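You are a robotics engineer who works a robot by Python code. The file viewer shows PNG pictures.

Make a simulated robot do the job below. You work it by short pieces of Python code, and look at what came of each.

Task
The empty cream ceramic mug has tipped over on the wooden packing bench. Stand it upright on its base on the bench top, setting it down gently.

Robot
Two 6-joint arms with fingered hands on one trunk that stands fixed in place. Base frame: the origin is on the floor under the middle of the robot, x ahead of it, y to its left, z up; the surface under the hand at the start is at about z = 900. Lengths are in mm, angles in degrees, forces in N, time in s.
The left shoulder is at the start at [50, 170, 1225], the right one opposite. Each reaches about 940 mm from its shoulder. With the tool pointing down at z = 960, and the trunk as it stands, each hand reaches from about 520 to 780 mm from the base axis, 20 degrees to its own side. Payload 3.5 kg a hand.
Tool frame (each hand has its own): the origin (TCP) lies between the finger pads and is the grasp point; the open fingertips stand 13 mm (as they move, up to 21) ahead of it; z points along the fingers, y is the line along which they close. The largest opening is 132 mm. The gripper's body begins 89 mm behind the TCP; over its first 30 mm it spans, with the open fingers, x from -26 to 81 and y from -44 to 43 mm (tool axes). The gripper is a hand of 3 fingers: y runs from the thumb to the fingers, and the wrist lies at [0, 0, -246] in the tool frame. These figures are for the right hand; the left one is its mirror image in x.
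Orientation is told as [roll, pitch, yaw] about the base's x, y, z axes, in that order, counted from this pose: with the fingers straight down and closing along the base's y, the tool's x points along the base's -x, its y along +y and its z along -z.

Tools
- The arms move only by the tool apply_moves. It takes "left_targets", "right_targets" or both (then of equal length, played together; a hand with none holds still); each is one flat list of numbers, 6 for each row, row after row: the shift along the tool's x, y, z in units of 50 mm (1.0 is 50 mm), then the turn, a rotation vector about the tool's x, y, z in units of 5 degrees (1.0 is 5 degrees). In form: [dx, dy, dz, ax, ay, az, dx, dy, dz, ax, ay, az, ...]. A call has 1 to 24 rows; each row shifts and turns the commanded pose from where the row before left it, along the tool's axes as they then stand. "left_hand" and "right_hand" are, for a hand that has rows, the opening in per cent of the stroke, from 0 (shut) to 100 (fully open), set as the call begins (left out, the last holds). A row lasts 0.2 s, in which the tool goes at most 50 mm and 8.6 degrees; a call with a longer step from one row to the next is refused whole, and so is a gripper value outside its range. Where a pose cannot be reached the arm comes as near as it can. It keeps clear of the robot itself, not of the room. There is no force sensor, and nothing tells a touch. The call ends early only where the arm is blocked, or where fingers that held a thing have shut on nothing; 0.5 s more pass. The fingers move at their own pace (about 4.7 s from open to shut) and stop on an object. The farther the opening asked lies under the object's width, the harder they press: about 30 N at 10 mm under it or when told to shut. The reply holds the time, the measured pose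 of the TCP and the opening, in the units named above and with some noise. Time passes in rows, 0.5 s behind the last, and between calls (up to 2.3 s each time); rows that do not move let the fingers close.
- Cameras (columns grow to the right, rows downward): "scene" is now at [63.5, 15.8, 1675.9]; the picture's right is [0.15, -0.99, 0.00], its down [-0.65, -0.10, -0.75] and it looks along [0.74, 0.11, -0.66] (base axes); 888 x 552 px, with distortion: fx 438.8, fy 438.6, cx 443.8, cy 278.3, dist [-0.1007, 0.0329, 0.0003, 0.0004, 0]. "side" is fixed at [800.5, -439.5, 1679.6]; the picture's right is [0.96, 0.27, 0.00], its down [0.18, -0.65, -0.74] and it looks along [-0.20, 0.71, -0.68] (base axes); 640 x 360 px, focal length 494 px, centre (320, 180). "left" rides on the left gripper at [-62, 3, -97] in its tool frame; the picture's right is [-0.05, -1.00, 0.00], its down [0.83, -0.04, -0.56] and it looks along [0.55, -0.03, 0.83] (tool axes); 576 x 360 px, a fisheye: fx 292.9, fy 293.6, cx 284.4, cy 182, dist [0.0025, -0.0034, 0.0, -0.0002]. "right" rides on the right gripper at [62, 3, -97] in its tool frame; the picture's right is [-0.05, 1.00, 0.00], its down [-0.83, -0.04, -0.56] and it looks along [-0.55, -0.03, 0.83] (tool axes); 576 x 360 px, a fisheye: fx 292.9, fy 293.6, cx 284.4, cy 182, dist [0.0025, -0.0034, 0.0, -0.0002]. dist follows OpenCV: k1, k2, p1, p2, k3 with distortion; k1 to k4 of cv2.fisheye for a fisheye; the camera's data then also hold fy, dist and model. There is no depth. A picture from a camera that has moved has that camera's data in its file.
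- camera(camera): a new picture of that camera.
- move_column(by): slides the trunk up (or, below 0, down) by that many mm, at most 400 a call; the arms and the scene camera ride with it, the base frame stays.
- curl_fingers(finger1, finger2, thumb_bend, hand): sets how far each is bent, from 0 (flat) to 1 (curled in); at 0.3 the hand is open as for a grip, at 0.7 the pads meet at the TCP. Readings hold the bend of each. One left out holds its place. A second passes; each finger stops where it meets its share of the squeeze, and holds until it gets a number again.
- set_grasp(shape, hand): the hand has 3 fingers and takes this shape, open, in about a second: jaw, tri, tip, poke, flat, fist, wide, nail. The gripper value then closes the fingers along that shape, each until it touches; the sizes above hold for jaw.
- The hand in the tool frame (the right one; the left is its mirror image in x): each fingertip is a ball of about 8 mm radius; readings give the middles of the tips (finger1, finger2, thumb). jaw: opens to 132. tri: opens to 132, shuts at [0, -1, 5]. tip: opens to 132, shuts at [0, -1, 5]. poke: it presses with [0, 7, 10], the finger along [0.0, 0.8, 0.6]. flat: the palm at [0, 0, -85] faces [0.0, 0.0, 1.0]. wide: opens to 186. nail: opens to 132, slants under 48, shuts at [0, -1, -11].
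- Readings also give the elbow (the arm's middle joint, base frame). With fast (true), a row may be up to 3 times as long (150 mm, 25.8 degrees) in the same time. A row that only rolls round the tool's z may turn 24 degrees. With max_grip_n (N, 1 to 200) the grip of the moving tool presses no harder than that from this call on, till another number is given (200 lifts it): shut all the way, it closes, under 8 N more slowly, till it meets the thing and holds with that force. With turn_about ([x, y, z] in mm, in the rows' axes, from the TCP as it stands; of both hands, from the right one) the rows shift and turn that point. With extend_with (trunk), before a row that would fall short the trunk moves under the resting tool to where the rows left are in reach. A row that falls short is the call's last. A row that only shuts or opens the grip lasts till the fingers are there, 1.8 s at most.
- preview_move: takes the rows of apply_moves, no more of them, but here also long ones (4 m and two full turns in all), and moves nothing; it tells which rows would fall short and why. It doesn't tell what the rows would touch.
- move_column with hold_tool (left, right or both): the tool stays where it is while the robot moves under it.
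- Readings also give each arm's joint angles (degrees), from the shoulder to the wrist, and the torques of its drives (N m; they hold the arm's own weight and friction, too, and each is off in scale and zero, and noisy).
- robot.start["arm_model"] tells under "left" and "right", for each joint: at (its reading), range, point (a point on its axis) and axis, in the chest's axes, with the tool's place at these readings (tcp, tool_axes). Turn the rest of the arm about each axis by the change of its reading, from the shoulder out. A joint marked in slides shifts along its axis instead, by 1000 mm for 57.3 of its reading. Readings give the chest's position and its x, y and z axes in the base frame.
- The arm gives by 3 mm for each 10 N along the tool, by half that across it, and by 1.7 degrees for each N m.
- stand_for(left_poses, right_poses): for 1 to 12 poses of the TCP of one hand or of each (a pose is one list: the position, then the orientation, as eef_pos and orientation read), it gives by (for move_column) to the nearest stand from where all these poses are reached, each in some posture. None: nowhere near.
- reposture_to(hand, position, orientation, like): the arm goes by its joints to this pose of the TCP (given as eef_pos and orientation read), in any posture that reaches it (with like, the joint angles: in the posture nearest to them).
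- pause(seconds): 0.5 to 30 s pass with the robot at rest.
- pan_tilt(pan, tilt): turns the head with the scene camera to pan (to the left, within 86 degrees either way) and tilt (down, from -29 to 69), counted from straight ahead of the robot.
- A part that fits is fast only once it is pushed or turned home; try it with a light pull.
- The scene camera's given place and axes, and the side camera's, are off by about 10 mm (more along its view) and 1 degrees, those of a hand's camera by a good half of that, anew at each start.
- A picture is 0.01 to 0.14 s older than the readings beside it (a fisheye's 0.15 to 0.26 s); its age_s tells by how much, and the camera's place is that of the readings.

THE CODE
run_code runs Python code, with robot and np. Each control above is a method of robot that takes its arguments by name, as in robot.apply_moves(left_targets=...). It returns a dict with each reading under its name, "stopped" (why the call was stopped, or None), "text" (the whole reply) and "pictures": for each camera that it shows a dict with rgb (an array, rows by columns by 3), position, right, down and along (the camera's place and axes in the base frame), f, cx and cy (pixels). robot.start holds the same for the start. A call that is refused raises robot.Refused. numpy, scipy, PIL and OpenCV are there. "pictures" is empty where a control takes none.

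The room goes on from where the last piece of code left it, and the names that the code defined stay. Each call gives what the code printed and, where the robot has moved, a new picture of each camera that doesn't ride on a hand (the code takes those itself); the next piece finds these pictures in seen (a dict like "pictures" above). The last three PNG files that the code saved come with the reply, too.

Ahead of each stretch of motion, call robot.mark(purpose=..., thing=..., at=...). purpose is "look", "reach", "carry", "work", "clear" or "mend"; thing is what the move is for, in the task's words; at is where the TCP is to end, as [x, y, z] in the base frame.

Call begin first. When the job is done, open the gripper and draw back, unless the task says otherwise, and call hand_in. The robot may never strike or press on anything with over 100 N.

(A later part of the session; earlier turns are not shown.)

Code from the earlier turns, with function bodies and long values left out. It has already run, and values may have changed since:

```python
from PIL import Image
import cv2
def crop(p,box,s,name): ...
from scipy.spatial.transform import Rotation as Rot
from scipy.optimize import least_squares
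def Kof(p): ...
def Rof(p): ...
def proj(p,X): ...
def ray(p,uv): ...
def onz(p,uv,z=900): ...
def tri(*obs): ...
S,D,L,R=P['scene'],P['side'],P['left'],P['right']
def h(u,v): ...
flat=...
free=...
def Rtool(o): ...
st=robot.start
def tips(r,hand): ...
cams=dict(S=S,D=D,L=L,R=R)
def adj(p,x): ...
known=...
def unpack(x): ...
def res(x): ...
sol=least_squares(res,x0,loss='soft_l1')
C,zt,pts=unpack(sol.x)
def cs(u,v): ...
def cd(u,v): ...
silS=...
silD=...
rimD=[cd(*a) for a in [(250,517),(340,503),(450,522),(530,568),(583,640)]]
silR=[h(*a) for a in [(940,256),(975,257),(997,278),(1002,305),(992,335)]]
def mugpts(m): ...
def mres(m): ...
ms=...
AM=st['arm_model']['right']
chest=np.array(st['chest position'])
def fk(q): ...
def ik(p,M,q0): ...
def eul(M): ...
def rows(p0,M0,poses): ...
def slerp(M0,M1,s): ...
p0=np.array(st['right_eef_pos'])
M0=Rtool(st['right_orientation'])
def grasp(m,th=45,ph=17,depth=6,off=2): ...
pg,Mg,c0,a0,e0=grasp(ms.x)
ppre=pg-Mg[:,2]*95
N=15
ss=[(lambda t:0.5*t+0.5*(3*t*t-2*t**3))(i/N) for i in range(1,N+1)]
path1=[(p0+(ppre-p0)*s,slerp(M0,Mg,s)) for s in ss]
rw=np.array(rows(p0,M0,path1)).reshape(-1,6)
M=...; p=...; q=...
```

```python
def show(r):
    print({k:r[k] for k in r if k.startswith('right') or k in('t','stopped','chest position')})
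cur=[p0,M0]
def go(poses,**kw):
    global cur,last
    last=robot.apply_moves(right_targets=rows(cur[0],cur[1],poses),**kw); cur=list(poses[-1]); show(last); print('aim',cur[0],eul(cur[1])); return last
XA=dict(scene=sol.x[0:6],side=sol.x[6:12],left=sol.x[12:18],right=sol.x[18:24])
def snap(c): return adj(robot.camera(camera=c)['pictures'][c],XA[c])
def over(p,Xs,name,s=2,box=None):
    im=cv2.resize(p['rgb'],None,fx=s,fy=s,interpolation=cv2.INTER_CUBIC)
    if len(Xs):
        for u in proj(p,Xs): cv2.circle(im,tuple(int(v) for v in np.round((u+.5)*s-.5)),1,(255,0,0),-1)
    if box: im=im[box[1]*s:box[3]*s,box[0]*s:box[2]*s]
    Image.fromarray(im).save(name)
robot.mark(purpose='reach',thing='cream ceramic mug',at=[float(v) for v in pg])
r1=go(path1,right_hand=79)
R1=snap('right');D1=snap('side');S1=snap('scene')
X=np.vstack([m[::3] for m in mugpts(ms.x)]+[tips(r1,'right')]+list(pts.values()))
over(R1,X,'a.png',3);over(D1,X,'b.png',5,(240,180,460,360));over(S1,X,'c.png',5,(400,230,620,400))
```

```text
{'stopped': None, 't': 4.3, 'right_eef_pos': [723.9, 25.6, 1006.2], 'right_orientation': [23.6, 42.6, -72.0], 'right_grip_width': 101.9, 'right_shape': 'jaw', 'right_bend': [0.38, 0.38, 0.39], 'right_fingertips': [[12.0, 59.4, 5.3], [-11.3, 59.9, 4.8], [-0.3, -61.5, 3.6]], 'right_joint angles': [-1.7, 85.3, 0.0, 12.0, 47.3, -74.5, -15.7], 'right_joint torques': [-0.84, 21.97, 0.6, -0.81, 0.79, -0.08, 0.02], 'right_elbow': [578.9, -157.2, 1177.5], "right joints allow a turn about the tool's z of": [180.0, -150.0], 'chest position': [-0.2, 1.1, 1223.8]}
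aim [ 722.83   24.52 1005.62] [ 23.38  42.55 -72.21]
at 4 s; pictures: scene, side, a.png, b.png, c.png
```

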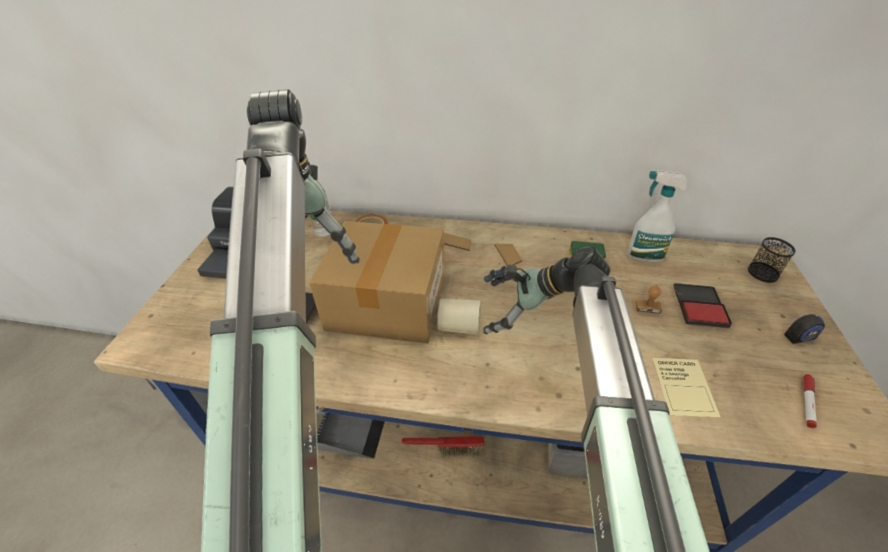

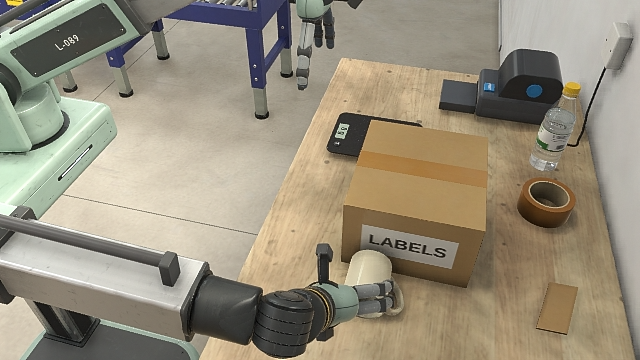

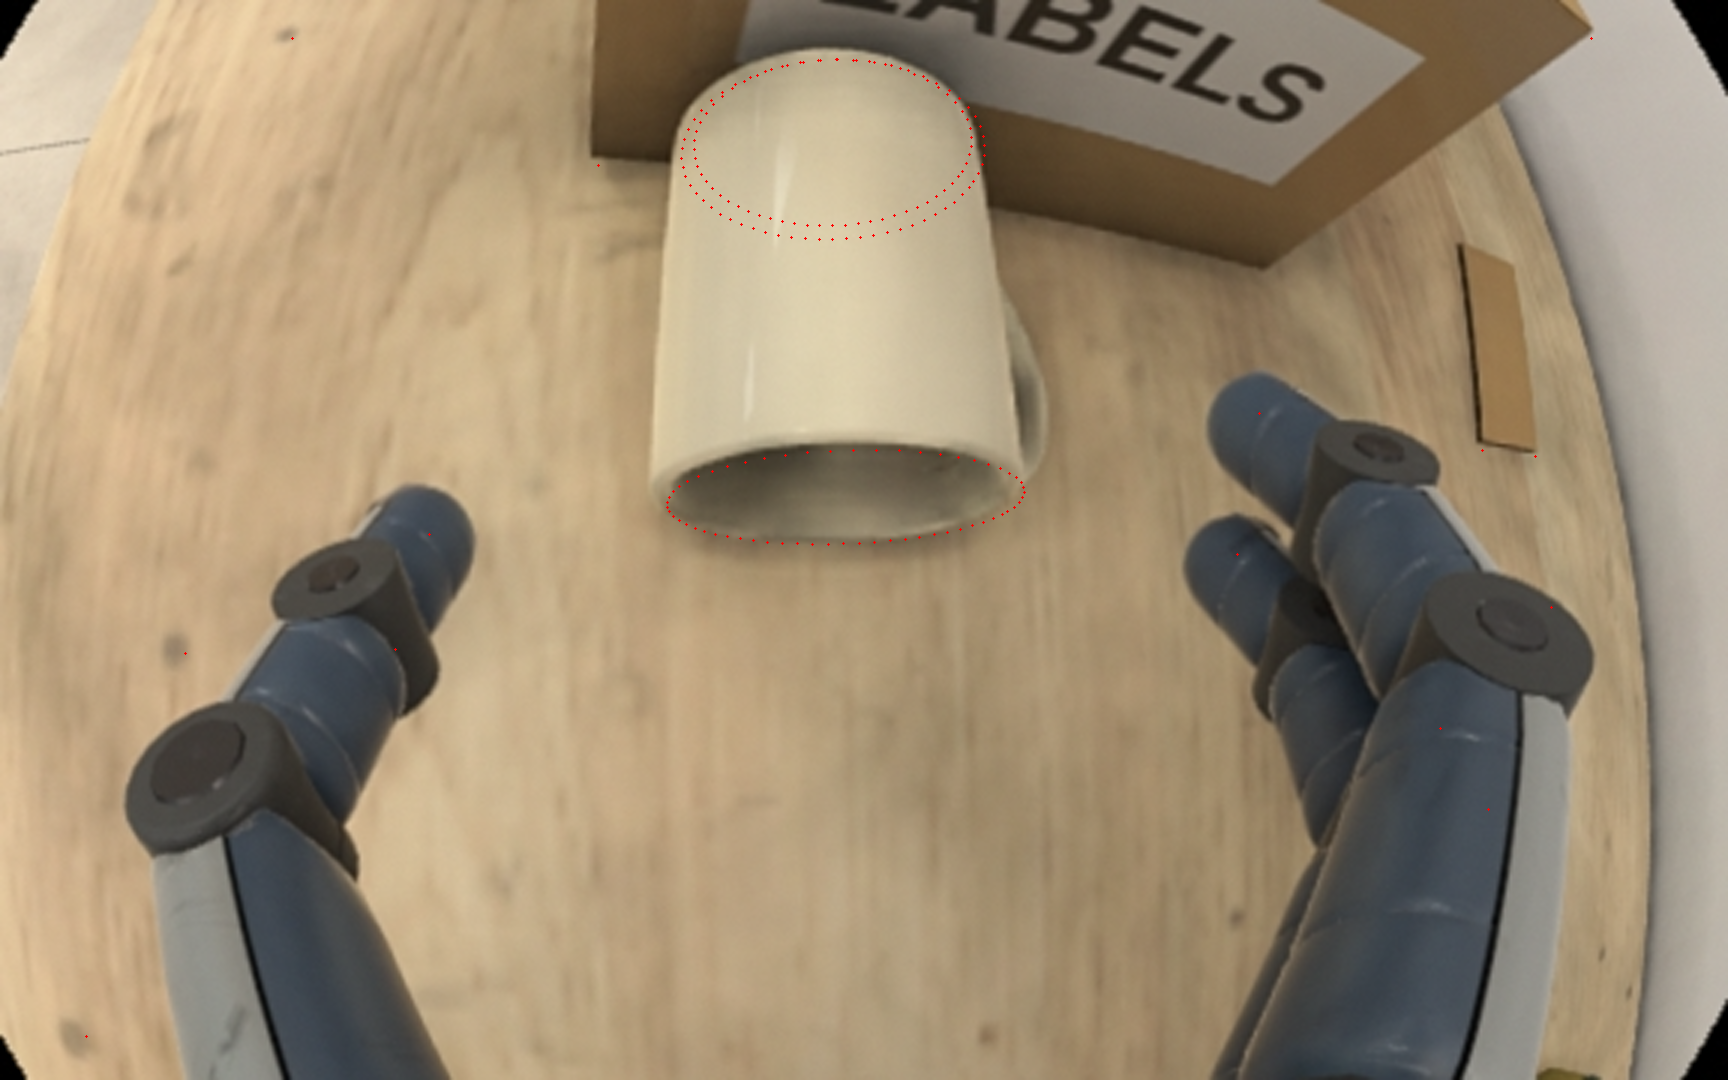

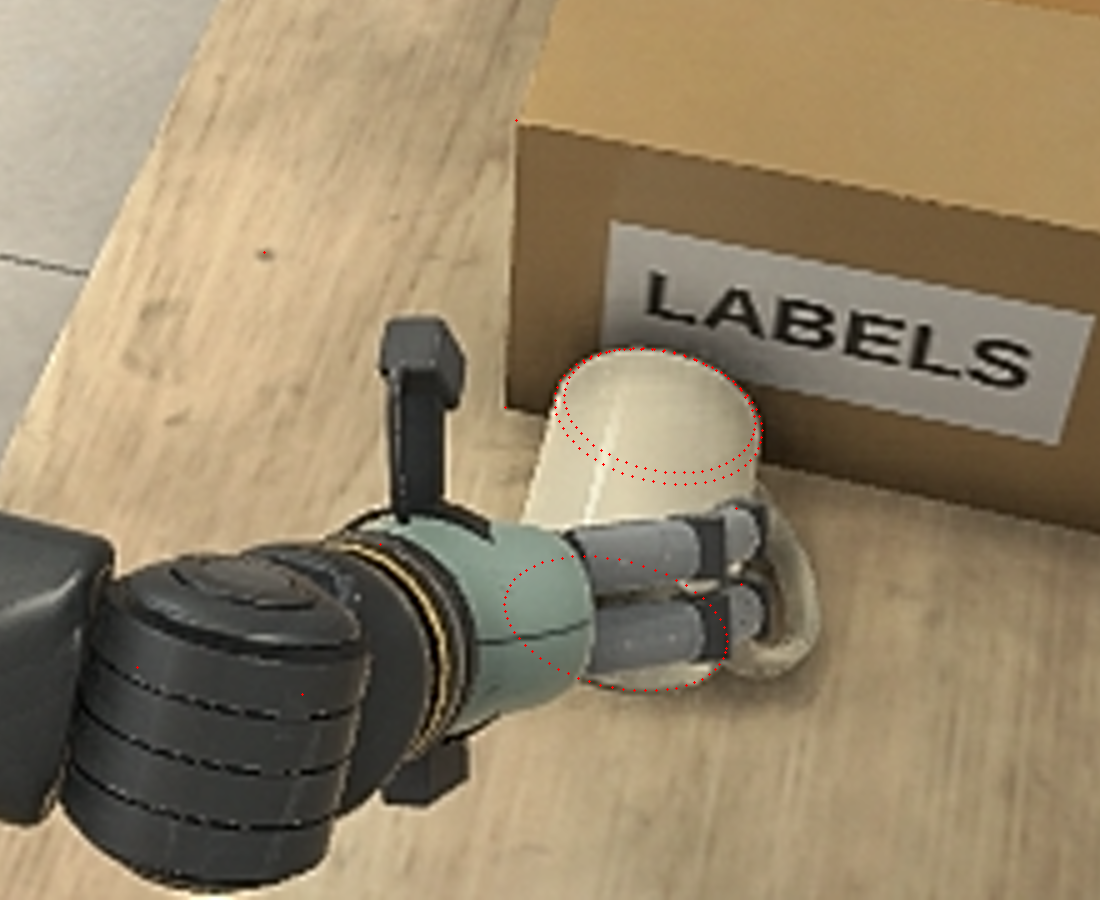

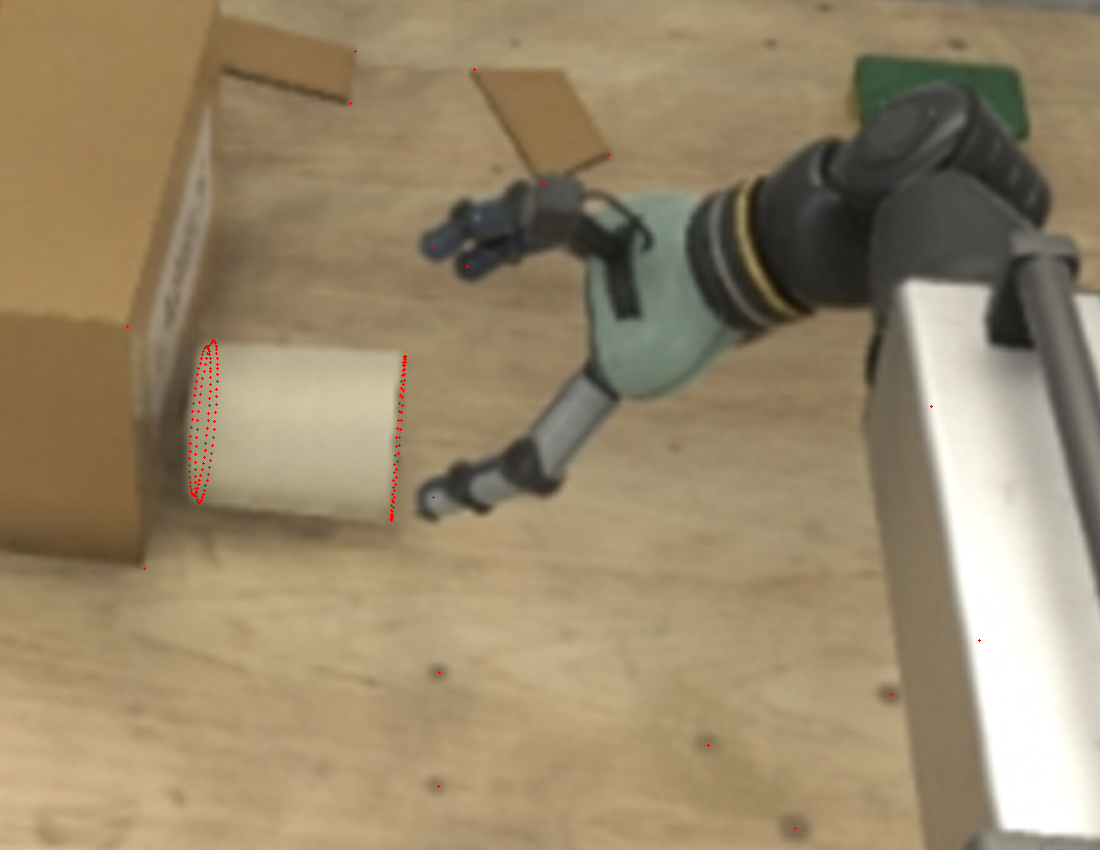

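```python
def h3(u,v): return ((u+.5)/3-.5,(v+.5)/3-.5)
def avgcam(c,n=6):
    ps=[robot.camera(camera=c)['pictures'][c] for i in range(n)]
    q=dict(ps[0])
    for k in ['position','right','down','along']: q[k]=np.mean([p[k] for p in ps],0)
    q['rgb']=np.mean([p['rgb'] for p in ps],0).round().astype(np.uint8)
    print('pos sd',np.std([p['position'] for p in ps],0))
    return q
Q=avgcam('right')
for k,uv in dict(k7=(283,35),k5=(175,650),k3=(73,1037),bnb=(591,157),d1=(1478,444),d2=(1535,453)).items(): flat[k]['Q']=h3(*uv)
flat['bnb'].pop('L',None)
flat['bfb']=dict(Q=h3(1265,269),D=h(934,575))
free['bft']['Q']=h3(1592,29)
silQ=[h3(*a) for a in [(651,470),(658,340),(668,200),(680,118),(730,70),(830,47),(920,66),(970,115),(990,215),(1005,330),(1020,450),(900,539),(800,544),(700,531)]]
rimQ=[h3(*a) for a in [(740,441),(840,430),(940,439)]]
tipsR=[(tips(r1,'right')[0],h3(1262,428)),(tips(r1,'right')[1],h3(1233,563)),(tips(r1,'right')[2],h3(420,538))]
def res2(x):
    m=x[-5:]; global zt
    C,z,pts=unpack(x[:-17]); zt=z
    C['Q']=adj(adj(Q,x[18:24]),x[-11:-5]); C['R']=adj(C['R'],x[-17:-11]); out=list(x[-17:-5]/np.tile([.7,.7,.7,.12,.12,.12],2))
    for i,c in enumerate(cams):
        s=1 if c in 'SD' else .55
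        out+=list(x[6*i:6*i+3]/np.array([6,6,15])/s)+list(x[6*i+3:6*i+6]/.6/s)
    for k,o in {**flat,**free}.items():
        for c,uv in o.items(): out+=list((proj(C[c],pts[k])[0]-uv)/.6)
    for X,o in known:
        for c,uv in o.items(): out+=list((proj(C[c],X)[0]-uv)/1.5)
    for X,uv in tipsR: out+=list((proj(C['Q'],X)[0]-uv)/2.5)
    top,bot=mugpts(m)
    for c,s in [('S',silS),('D',silD),('R',silR),('Q',silQ)]: out+=list(hulld(proj(C[c],np.vstack([top,bot])),s)/.6)
    for c,s in [('D',rimD),('Q',rimQ)]: out+=list(hulld(proj(C[c],top),s)/1.2)
    return np.array(out)
from scipy.spatial import ConvexHull
def hulld(U,s):
    E=ConvexHull(U).equations; return (np.array(s)@E[:,:2].T+E[:,2]).max(1)
x0=np.r_[sol.x[:25],np.concatenate([pts[k][:2] if k in pts else [920,160] for k in flat]),np.concatenate([pts[k] for k in free]),np.zeros(12),ms.x]
sol2=least_squares(res2,x0,loss='soft_l1',max_nfev=40); rr=res2(sol2.x)
cov=np.linalg.inv(sol2.jac.T@sol2.jac)
print(sol2.x[:24].reshape(4,6),zt,np.sqrt(cov[24,24]),sol2.x[-17:-5],sol2.x[-5:],np.sqrt(np.diag(cov))[-5:]);print(rr[-60:])
XA=dict(scene=sol2.x[0:6],side=sol2.x[6:12],left=sol2.x[12:18],right=sol2.x[18:24])
mug=sol2.x[-5:]
C,zt,pts=unpack(sol2.x[:-17]); Q1=adj(adj(Q,XA['right']),sol2.x[-11:-5])
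over(Q1,np.vstack([m[::3] for m in mugpts(mug)]+[tips(r1,'right')]+list(pts.values())),'a.png',3)
print('handle',onz(Q1,h3(1046,410),zt+7),onz(C['D'],cd(755,620),zt+7))
```

```text
pos sd [0. 0. 0.]
[[  3.67   2.11 -32.96  -0.76  -1.     0.4 ]
 [  0.29   1.31  17.47   0.01   0.31   0.66]
 [  1.01  -0.2    1.09  -0.04   0.01   0.61]
 [  3.26   2.19   1.02   0.78   0.28   0.11]] 903.1410725042255 1.9685140551766143 [ 0.32  0.14 -0.39 -0.08  0.07  0.1  -0.19 -0.06  0.4   0.24 -0.03 -0.08] [740.24  95.26   1.17  38.79  92.81] [0.94 1.01 0.41 0.27 0.71]
[-0.64 -1.42  0.26 -0.28 -0.42  0.48 -2.19 -0.61  0.42 -1.1  -0.89 -0.46  0.98  0.79  0.37  0.45  1.18  1.    0.33 -0.54 -0.89 -0.81  0.03 -0.18
  0.61  0.93 -0.24 -0.04 -0.16 -0.64 -1.59 -0.34 -0.19  0.77  0.04  0.35  0.27 -0.97  0.17  0.37 -0.79 -1.36  0.01  0.25  0.   -2.57 -0.08  1.
  1.77  1.42  1.32  0.83  0.18  0.29  0.46  0.07 -0.42  1.91  2.11  1.38]
handle [810.49  88.5  910.14] [808.33  91.27 910.14]
at 4 s; pictures: a.png
```

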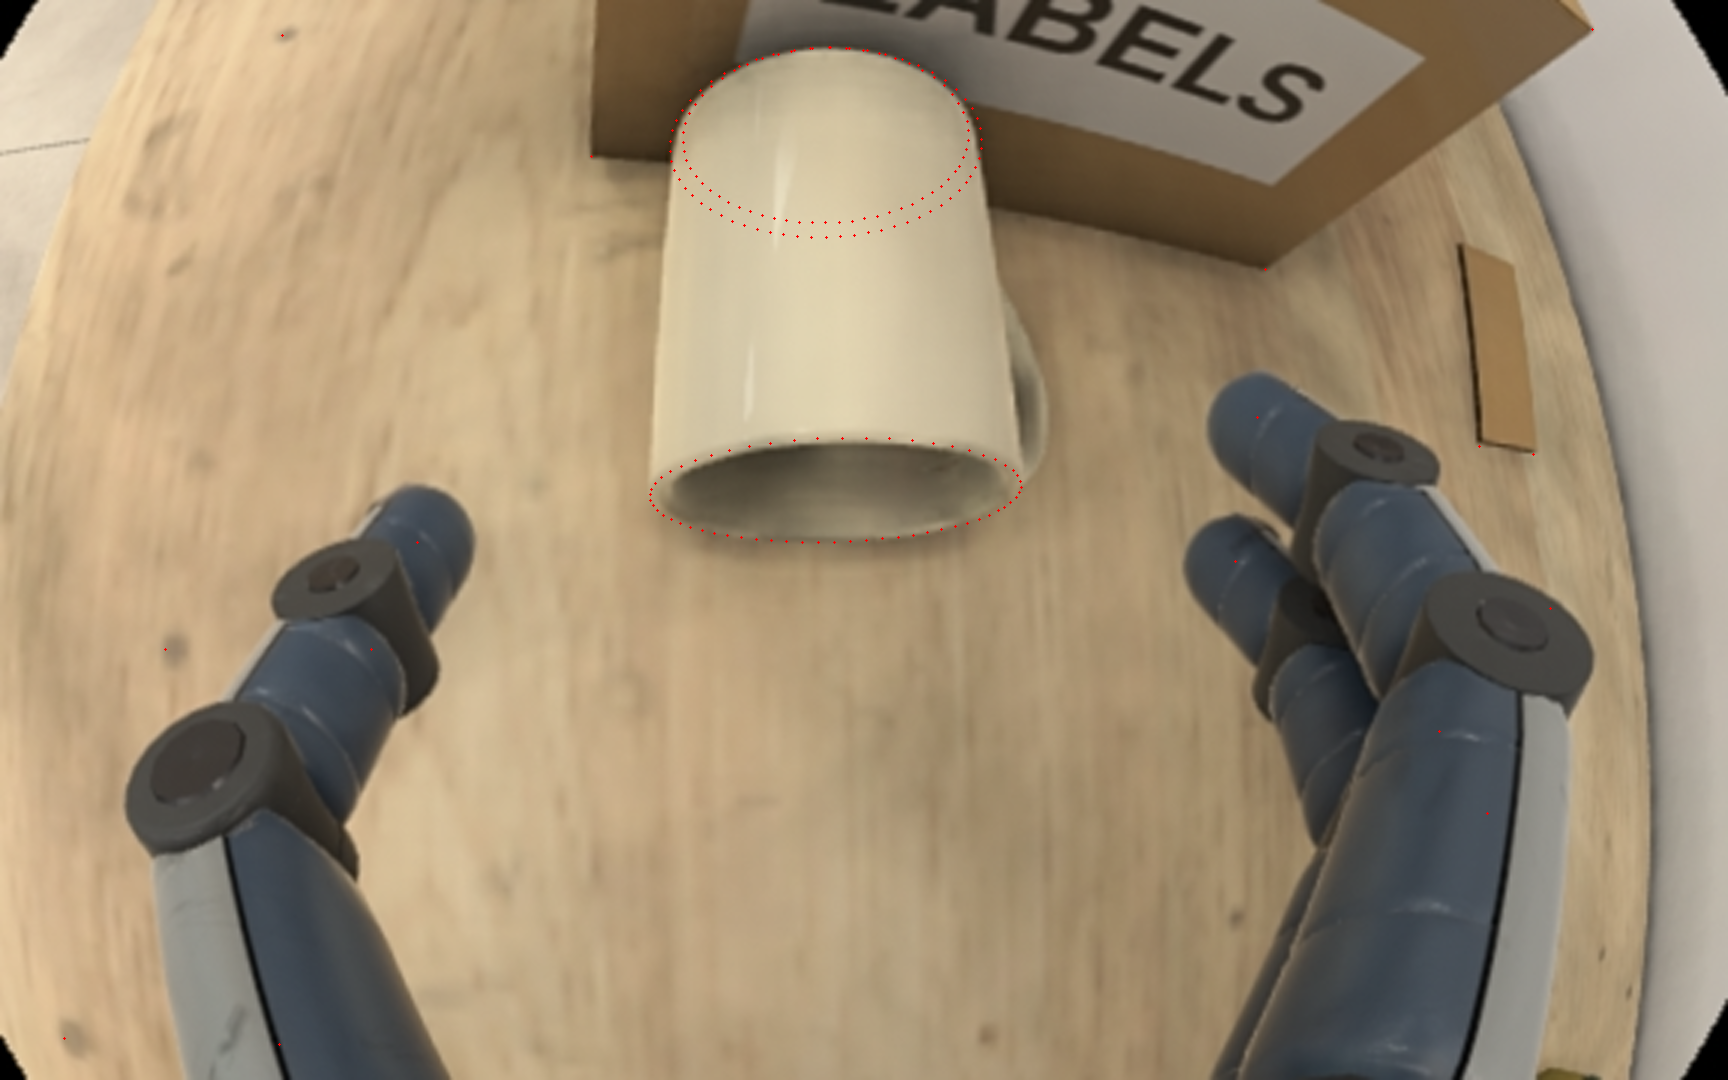

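```python
zt=902.5
pg,Mg,c0,a0,e0=grasp(mug,depth=3,off=2)
pg=pg-np.array([.4,.4,.2])
print(pg,eul(Mg))
pa,Ma=cur
path=[(pa+(pg-pa)*s,slerp(Ma,Mg,s)) for s in [.18,.42,.66,.85,.96,1]]
r2=go(path)
R2=snap('right'); over(R2,np.vstack([m[::3] for m in mugpts(mug)]),'a.png',2)
if r2['stopped'] is None and np.linalg.norm(np.array(r2['right_eef_pos'])-pg)<3:
    r3=go([(pg,Mg)],right_hand=0,max_grip_n=28)
    R3=snap('right'); over(R3,np.vstack([m[::3] for m in mugpts(mug)]),'b.png',2)
    over(snap('scene'),[],'c.png',5,(400,230,620,400))
```

```text
[739.22  94.72 943.12] [ 23.38  42.55 -72.53]
{'stopped': None, 't': 6.1, 'right_eef_pos': [737.7, 94.2, 943.3], 'right_orientation': [23.7, 42.7, -72.5], 'right_grip_width': 101.9, 'right_shape': 'jaw', 'right_bend': [0.38, 0.38, 0.39], 'right_fingertips': [[12.0, 59.4, 5.3], [-11.3, 59.9, 4.8], [-0.3, -61.5, 3.6]], 'right_joint angles': [-7.8, 79.9, 0.0, 13.6, 48.0, -66.2, -15.3], 'right_joint torques': [-0.23, 21.17, 0.52, -2.21, 0.88, 0.0, -0.05], 'right_elbow': [592.5, -92.1, 1128.5], "right joints allow a turn about the tool's z of": [180.0, -150.0], 'chest position': [-0.2, 1.2, 1223.8]}
aim [739.22  94.72 943.12] [ 23.38  42.55 -72.53]
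{'stopped': None, 't': 8.5, 'right_eef_pos': [737.7, 94.1, 943.7], 'right_orientation': [23.7, 42.7, -72.5], 'right_grip_width': 68.3, 'right_shape': 'jaw', 'right_bend': [0.48, 0.48, 0.5], 'right_fingertips': [[12.5, 44.1, 5.0], [-12.5, 44.4, 5.3], [0.2, -42.3, 3.9]], 'right_joint angles': [-7.8, 79.9, 0.0, 13.6, 48.0, -66.2, -15.3], 'right_joint torques': [-0.41, 21.45, 0.36, -2.55, 0.77, -0.12, 0.04], 'right_elbow': [592.5, -92.1, 1128.5], "right joints allow a turn about the tool's z of": [180.0, -150.0], 'chest position': [-0.2, 1.2, 1223.8]}
aim [739.22  94.72 943.12] [ 23.38  42.55 -72.53]
at 9 s; pictures: scene, side, a.png, b.png, c.png
```

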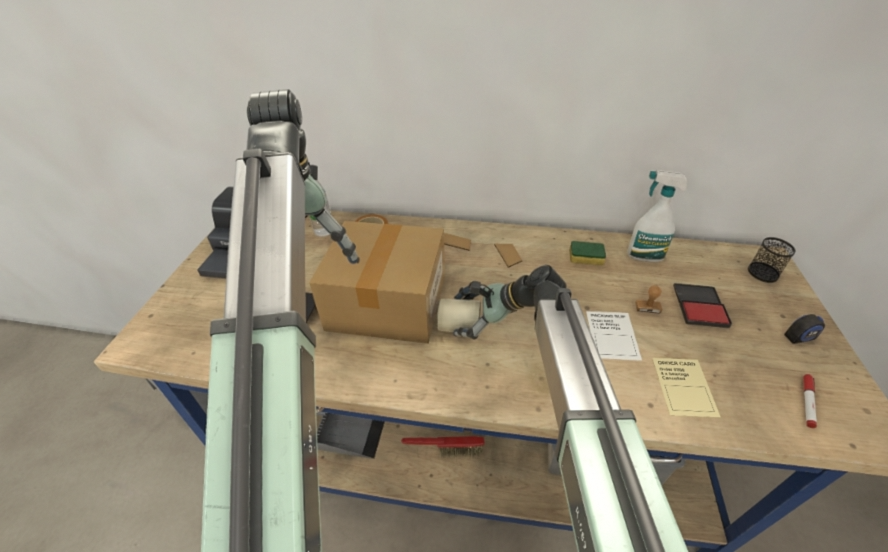

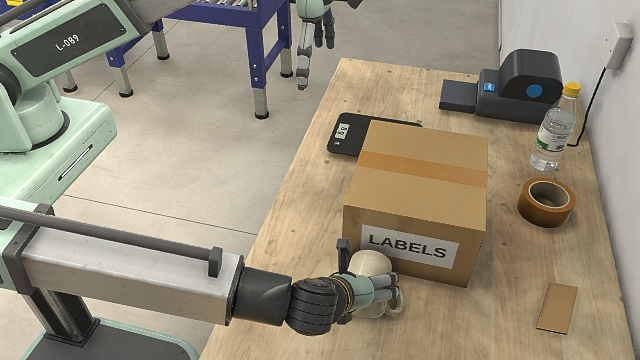

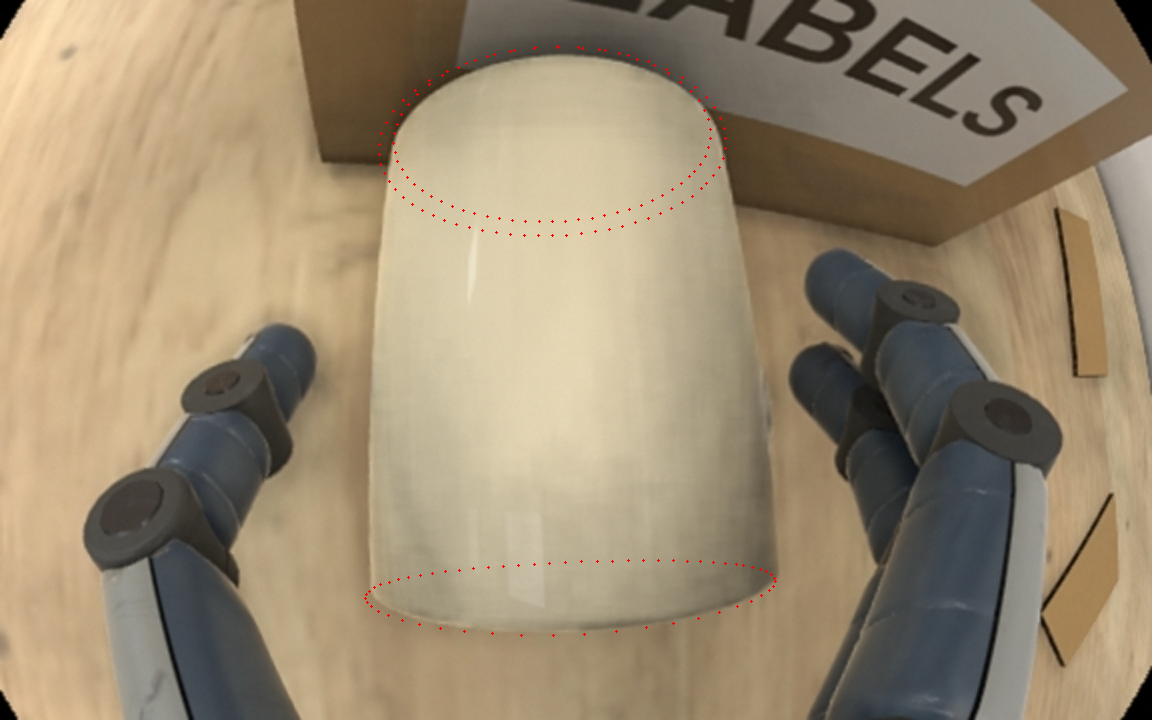

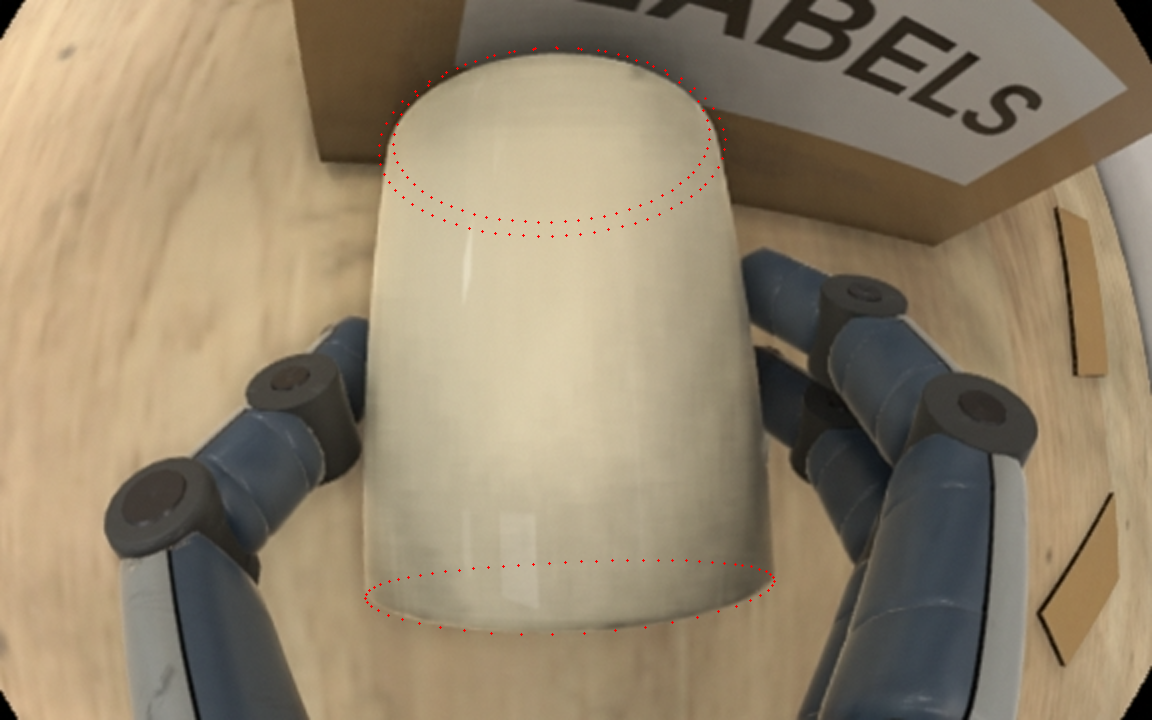

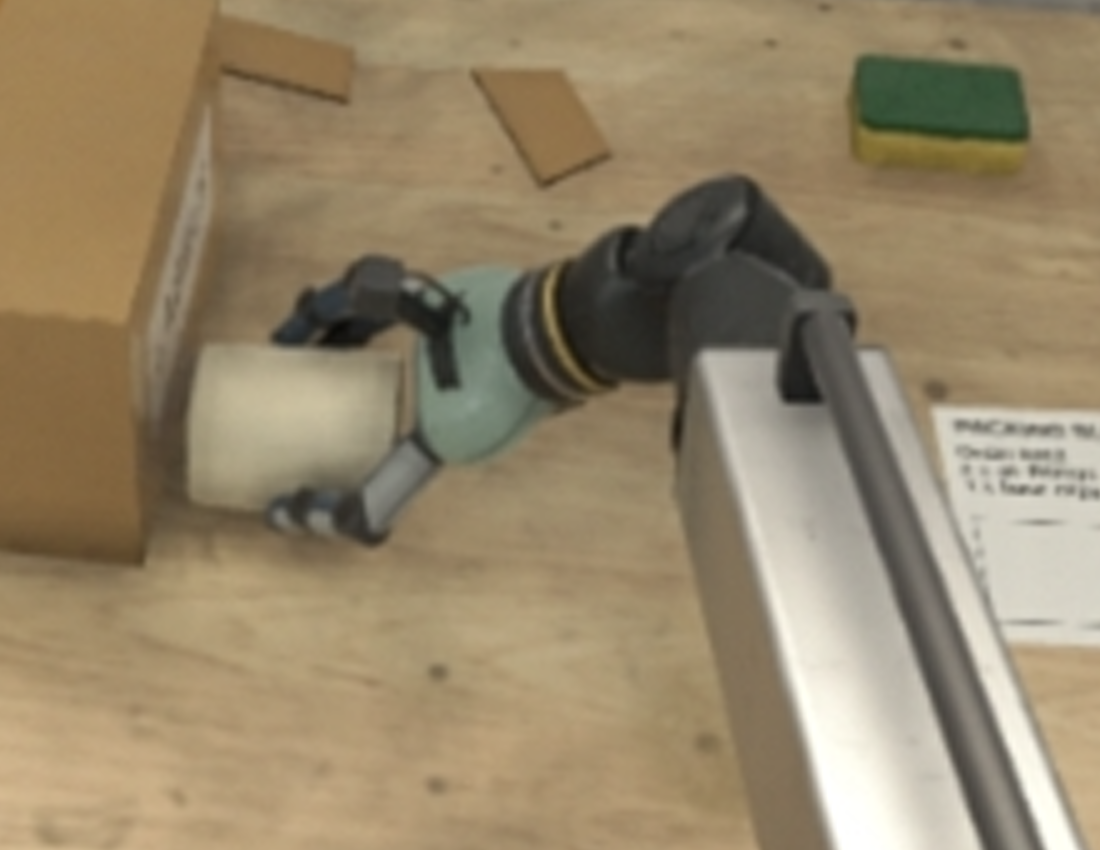

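```python
pend=np.array([660,-55,968.])
B=[pg,pg+[-3,-35,55],pend+[5,15,50],pend]
bez=lambda t:(1-t)**3*B[0]+3*t*(1-t)**2*B[1]+3*t*t*(1-t)*B[2]+t**3*B[3]
sm=lambda t:0.4*t+0.6*(3*t*t-2*t**3)
N=18; path=[]
for i in range(1,N+1):
    s=sm(np.clip((i-2)/(N-2),0,1))
    path.append((bez(sm(i/N)),Rot.from_rotvec(-e0*np.pi/2*s).as_matrix()@Mg))
mt=(np.vstack(mugpts(mug))-pg)@Mg
def dbox(X): return np.linalg.norm(np.maximum(0,np.maximum(np.array([677,159,900])-X,X-np.array([920,420,1060]))),axis=-1).min()
ok=True
for p,M in path:
    W=p+mt@M.T; camc=p+np.array([[100,y,z] for y in(-20,20) for z in(-85,-135)])@M.T
    v=np.array([W[:,2].min()-zt,dbox(W),dbox(camc),camc[:,2].min()-zt,dbox(p-246*M[:,2])-55,dbox(p-160*M[:,2])-45]); print(p,v); ok&=v[1:].min()>15
pv=robot.preview_move(right_targets=rows(*cur,path))['text'];print(pv)
if ok and 'every row' in pv:
    robot.mark(purpose='carry',thing='cream ceramic mug',at=[660,-55,948])
    r4=go(path)
    R4=snap('right');S4=snap('scene');D4=snap('side');L4=snap('left')
    W=np.array(r4['right_eef_pos'])+((np.vstack(mugpts(mug))-r3['right_eef_pos'])@Rtool(r3['right_orientation']))@Rtool(r4['right_orientation']).T
    over(R4,W[::3],'a.png',2);over(S4,W[::3],'b.png',5,(400,240,620,410));over(D4,W[::3],'c.png',5,(200,200,420,360))
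```

```text
[738.82  91.68 947.59] [  4.47  19.65  58.29 164.34 193.2  136.11]
[737.81  87.12 953.4 ] [ 10.27  24.22  63.72 170.15 198.96 140.68]
[735.88  80.86 960.11] [ 14.85  29.43  65.5  176.18 200.8  141.9 ]
[732.79  72.84 967.27] [ 19.22  35.46  67.26 181.92 202.54 143.41]
[728.42  63.09 974.44] [ 23.23  43.02  69.19 186.54 204.18 145.34]
[722.78  51.79 981.16] [ 26.74  52.24  71.25 189.25 205.29 147.43]
[716.02  39.25 987.03] [ 29.65  63.09  71.68 189.39 205.27 149.04]
[708.42  25.93 991.71] [ 31.9   75.37  69.68 186.48 203.29 149.41]
[700.36  12.36 994.94] [ 33.44  88.72  66.75 180.28 198.58 148.  ]
[692.27  -0.9  996.52] [ 34.25 102.69  64.25 170.85 190.56 144.44]
[684.58 -13.31 996.42] [ 33.79 116.18  64.66 158.47 179.03 138.51]
[677.67 -24.39 994.68] [ 32.64 129.2   68.91 143.72 164.2  130.33]
[671.84 -33.81 991.49] [ 30.89 141.31  67.82 127.36 146.74 120.4 ]
[667.25 -41.37 987.17] [ 28.63 152.13  66.42 110.28 127.7  109.51]
[663.93 -47.07 982.13] [ 26.04 161.3   68.06  93.49 108.43  98.66]
[661.78 -51.04 976.88] [ 23.32 168.59  69.3   78.01  90.45  88.86]
[660.56 -53.57 971.98] [ 20.74 174.    70.09  64.83  75.24  80.98]
[660. -55. 968.] [ 18.58 177.6   70.5   54.89  64.02  75.51]
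every row is in reach
right fingertips at the last pose, as now bent (base frame): [[700.0, -37.0, 956.0], [705.0, -53.0, 973.0], [621.0, -71.0, 966.0]]
{'stopped': None, 't': 12.6, 'right_eef_pos': [659.4, -57.1, 969.3], 'right_orientation': [0.0, -44.8, -71.8], 'right_grip_width': 67.5, 'right_shape': 'jaw', 'right_bend': [0.49, 0.48, 0.5], 'right_fingertips': [[12.2, 42.6, 5.2], [-11.8, 45.0, 5.4], [0.4, -40.7, 4.1]], 'right_joint angles': [-26.7, 82.7, 0.0, 11.8, -44.2, -90.6, 11.2], 'right_joint torques': [-1.01, 22.61, 0.67, -1.7, -1.75, -0.38, 0.02], 'right_elbow': [514.2, 64.9, 1157.1], "right joints allow a turn about the tool's z of": [160.0, -180.0], 'chest position': [-0.1, 1.4, 1223.8]}
aim [660. -55. 968.] [  0.   -45.   -71.83]
at 13 s; pictures: scene, side, a.png, b.png, c.png
```

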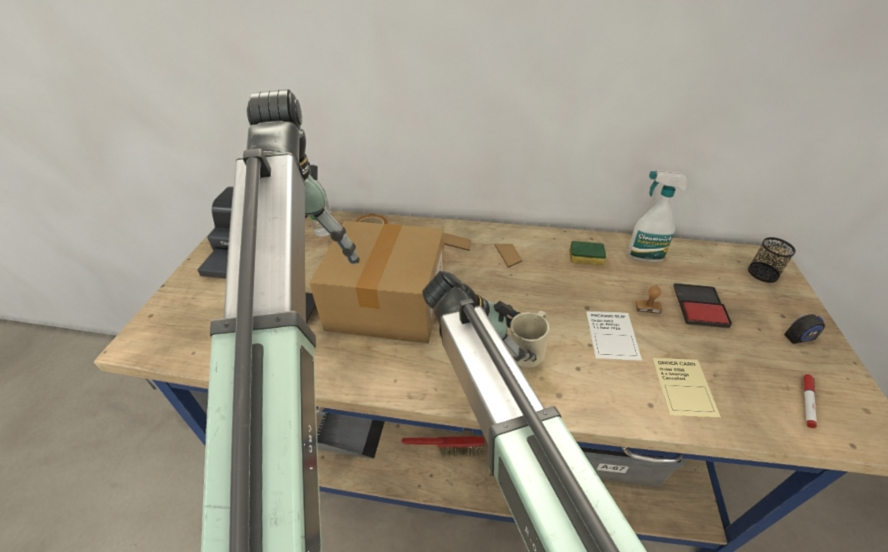

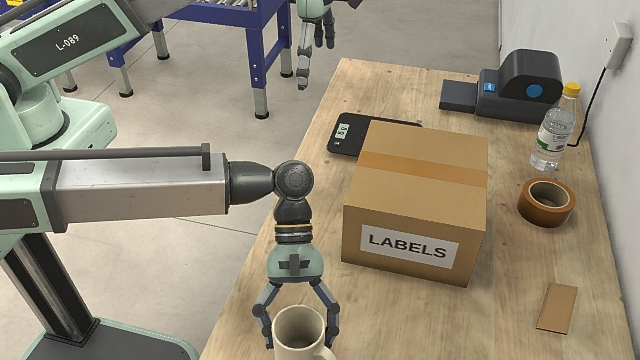

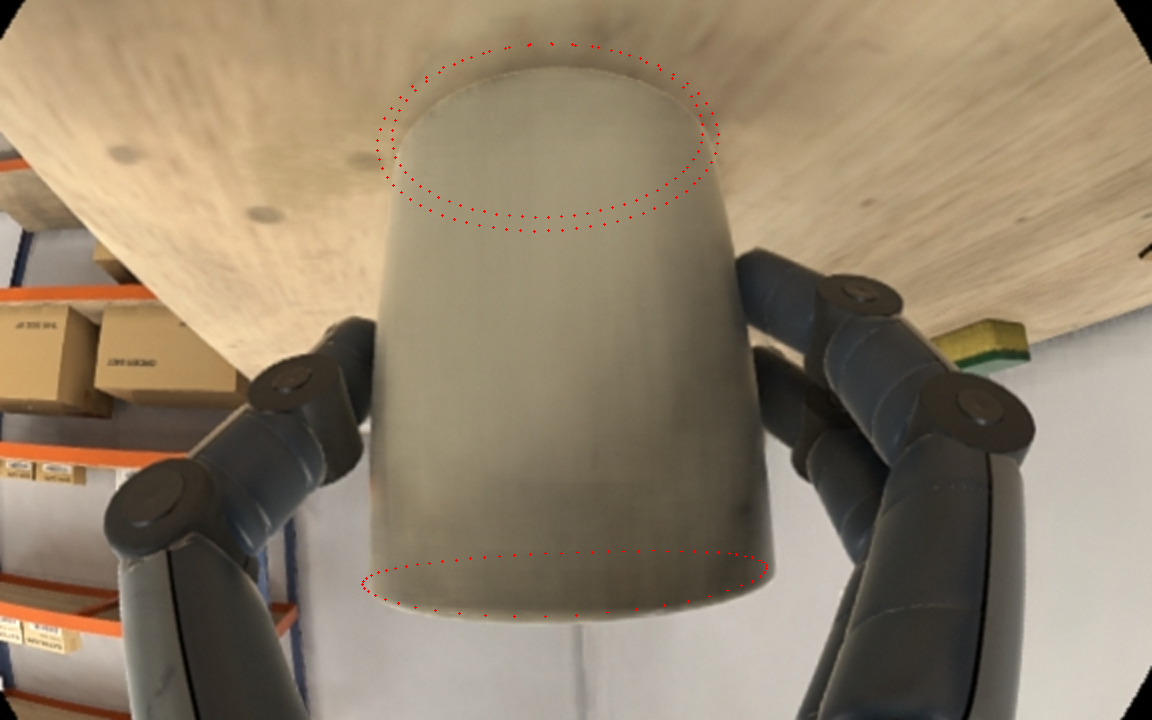

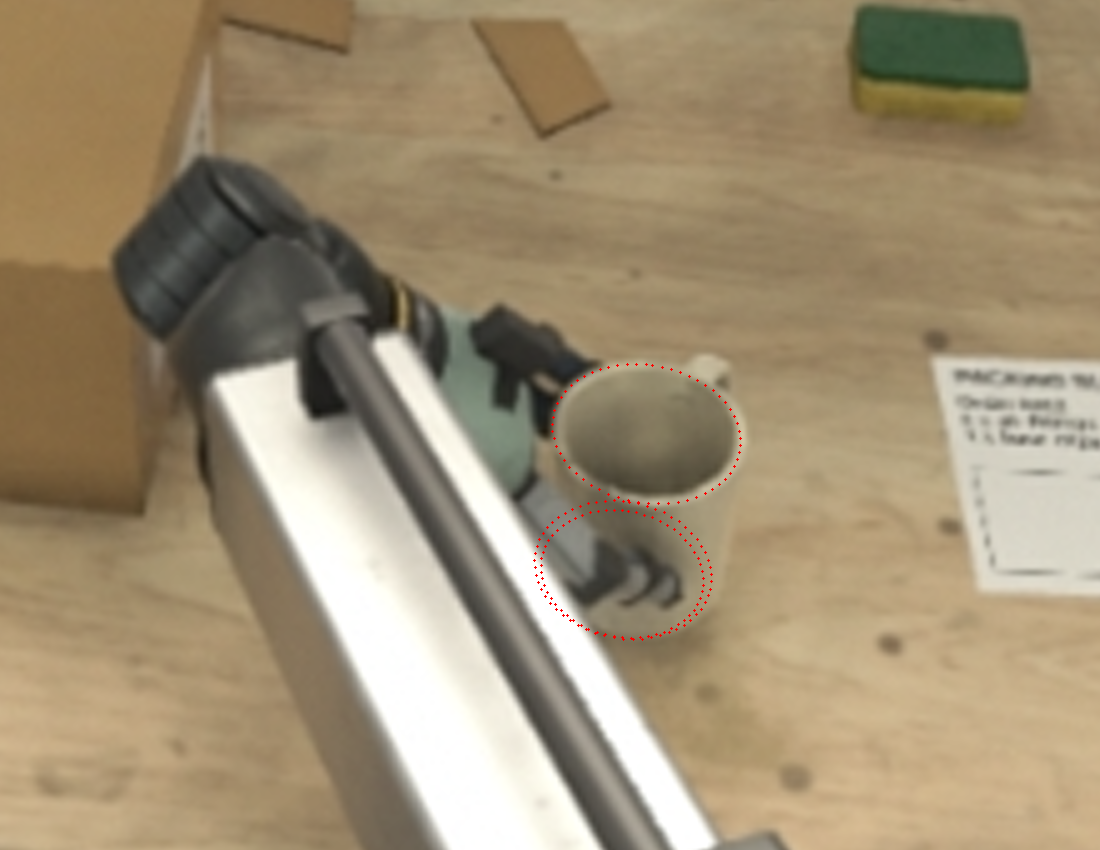

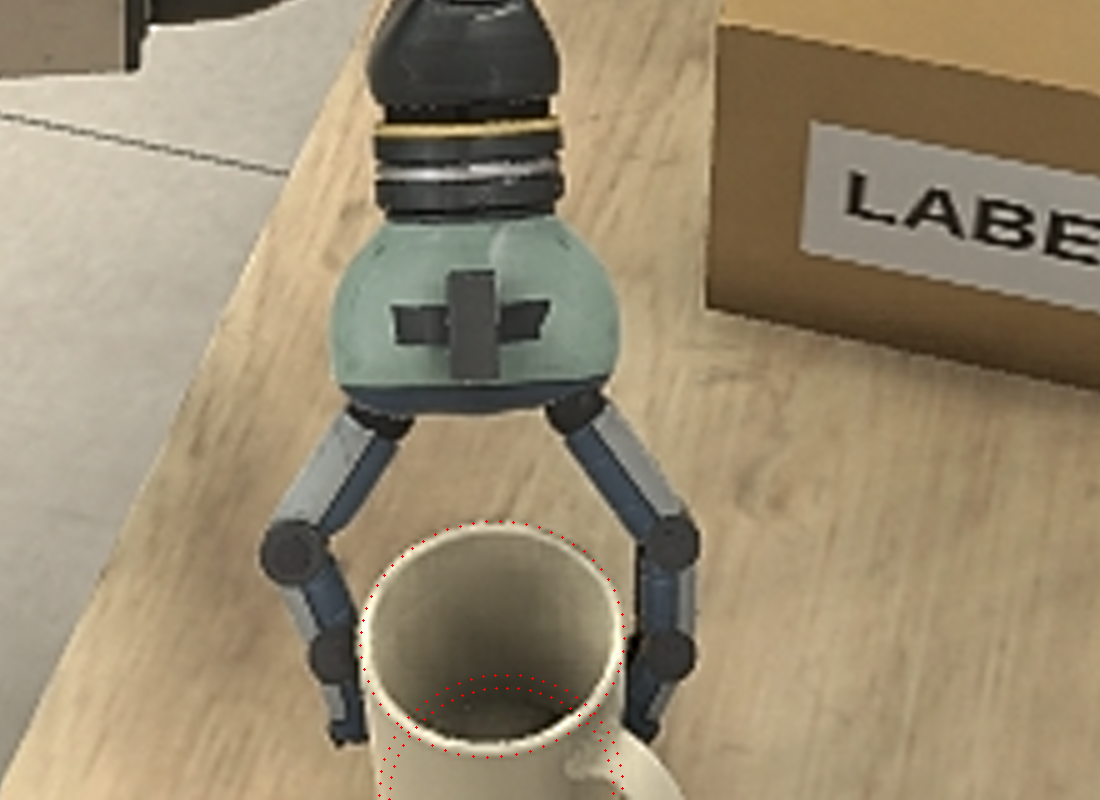

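```python
from scipy.ndimage import map_coordinates,gaussian_filter
def edges(p,poly,n=90,w=3):
    poly=np.array([h(*a) for a in poly]); im=gaussian_filter(p['rgb'].astype(float),(.7,.7,0)); out=[]
    for i in range(len(poly)):
        a,b=poly[i],poly[(i+1)%len(poly)]; d=b-a; Ln=np.linalg.norm(d); d/=Ln; nn=np.array([d[1],-d[0]])
        for s in np.arange(0,Ln,7):
            ts=np.arange(-w,w+.01,.1); prof=0
            for o in(-1.5,0,1.5):
                X=a+d*(s+o)+np.outer(ts,nn); prof=prof+np.array([map_coordinates(im[...,c],X[:,::-1].T,order=3) for c in range(3)])/3
            g=np.linalg.norm(np.gradient(prof,axis=1),axis=0)*10; k=g.argmax()
            if 1<k<len(ts)-2 and g[k]>5: out.append(a+d*s+ts[k]*nn)
    return np.array(out)
E2=edges(R2,[(560,55),(620,60),(670,79),(705,107),(722,145),(745,270),(764,390),(774,500),(776,578),(740,602),(660,622),(560,631),(470,626),(410,613),(372,594),(369,480),(374,340),(386,190),(398,130),(430,93),(490,65)])
E4=edges(R4,[(560,66),(615,73),(660,92),(695,122),(712,160),(736,265),(756,380),(770,490),(774,572),(738,596),(660,614),(560,622),(470,619),(410,607),(373,586),(370,480),(377,330),(391,205),(402,145),(435,105),(490,77)])
def cyl(c,a,r,Lg,b=2.):
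    a=a/np.linalg.norm(a); e=np.cross(a,[1,0,0]); e/=np.linalg.norm(e); f=np.cross(a,e)
    t=np.linspace(0,2*np.pi,180); circ=np.outer(np.cos(t),e)+np.outer(np.sin(t),f)
    return np.vstack([c+a*Lg/2+circ*(r-1.3),c+a*(Lg/2-1.3)+circ*r,c-a*(Lg/2-b)+circ*r,c-a*Lg/2+circ*(r-b)])
for nm,p,r in [('2',R2,r2),('3',R3,r3),('4',R4,r4),('1',R1,r1)]:
    M=Rtool(r['right_orientation']); print(nm,(p['position']-r['right_eef_pos'])@M,np.degrees(p['along']@M))
for rad in [37.5,38.5,39.5]:
    f=lambda x:hulld(proj(R2,cyl(x[:3],np.array([x[3],-1,x[4]]),rad,x[5])),E2)
    s2=least_squares(f,[740,95,941,0,0,92],loss='soft_l1',f_scale=.5)
    f=lambda x:hulld(proj(R4,cyl(x[:3],np.array([x[3],x[4],1]),rad,x[5])),E4)
    s4=least_squares(f,[660,-58,969,0,0,92],loss='soft_l1',f_scale=.5)
    f=lambda x:hulld(proj(Q1,cyl(x[:3],np.array([x[3],-1,x[4]]),rad,s2.x[5])),silQ)
    s1=least_squares(f,[740,95,941,0,0],loss='soft_l1',f_scale=.5)
    for s in (s1,s2,s4): print(rad,s.x[:3],np.degrees(s.x[3:5]),s.x[5:],np.median(abs(s.fun)),len(s.fun))
over(R4,cyl(s4.x[:3],np.array([*s4.x[3:5],1]),rad,s4.x[5])[::3],'a.png',2)
over(R4,np.array(list(pts.values())),'b.png',2)
over(L4,cyl(s4.x[:3],np.array([*s4.x[3:5],1]),rad,s4.x[5])[::5],'c.png',6,(420,0,576,130))
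```

```text
2 [ 60.36   6.45 -97.33] [-31.16  -1.39  48.06]
3 [ 60.29   6.41 -97.26] [-31.13  -1.38  48.08]
4 [ 59.81   7.31 -99.65] [-31.23  -1.33  48.02]
1 [ 61.09   5.34 -99.03] [-31.35  -1.59  47.93]
37.5 [738.6   90.8  948.87] [0.91 2.39] [] 0.5455120930116948 14
37.5 [739.97  92.42 945.21] [0.47 3.12] [87.6] 0.9922860039371812 131
37.5 [662.73 -56.62 973.74] [-1.27  5.8 ] [89.11] 0.9287106440110051 123
38.5 [739.7   93.25 944.46] [0.91 2.4 ] [] 0.5463610026996832 14
38.5 [740.73  93.07 942.38] [0.46 3.13] [89.88] 0.9995938411051952 131
38.5 [663.57 -59.51 973.13] [-1.27  5.81] [91.43] 0.931329279588681 123
39.5 [740.8   95.71 940.04] [0.91 2.4 ] [] 0.5473455680370876 14
39.5 [741.49  93.72 939.55] [0.46 3.13] [92.15] 0.9991756614551832 131
39.5 [664.41 -62.41 972.51] [-1.27  5.81] [93.74] 0.9342206708657272 123
at 13 s; pictures: a.png, b.png, c.png
```

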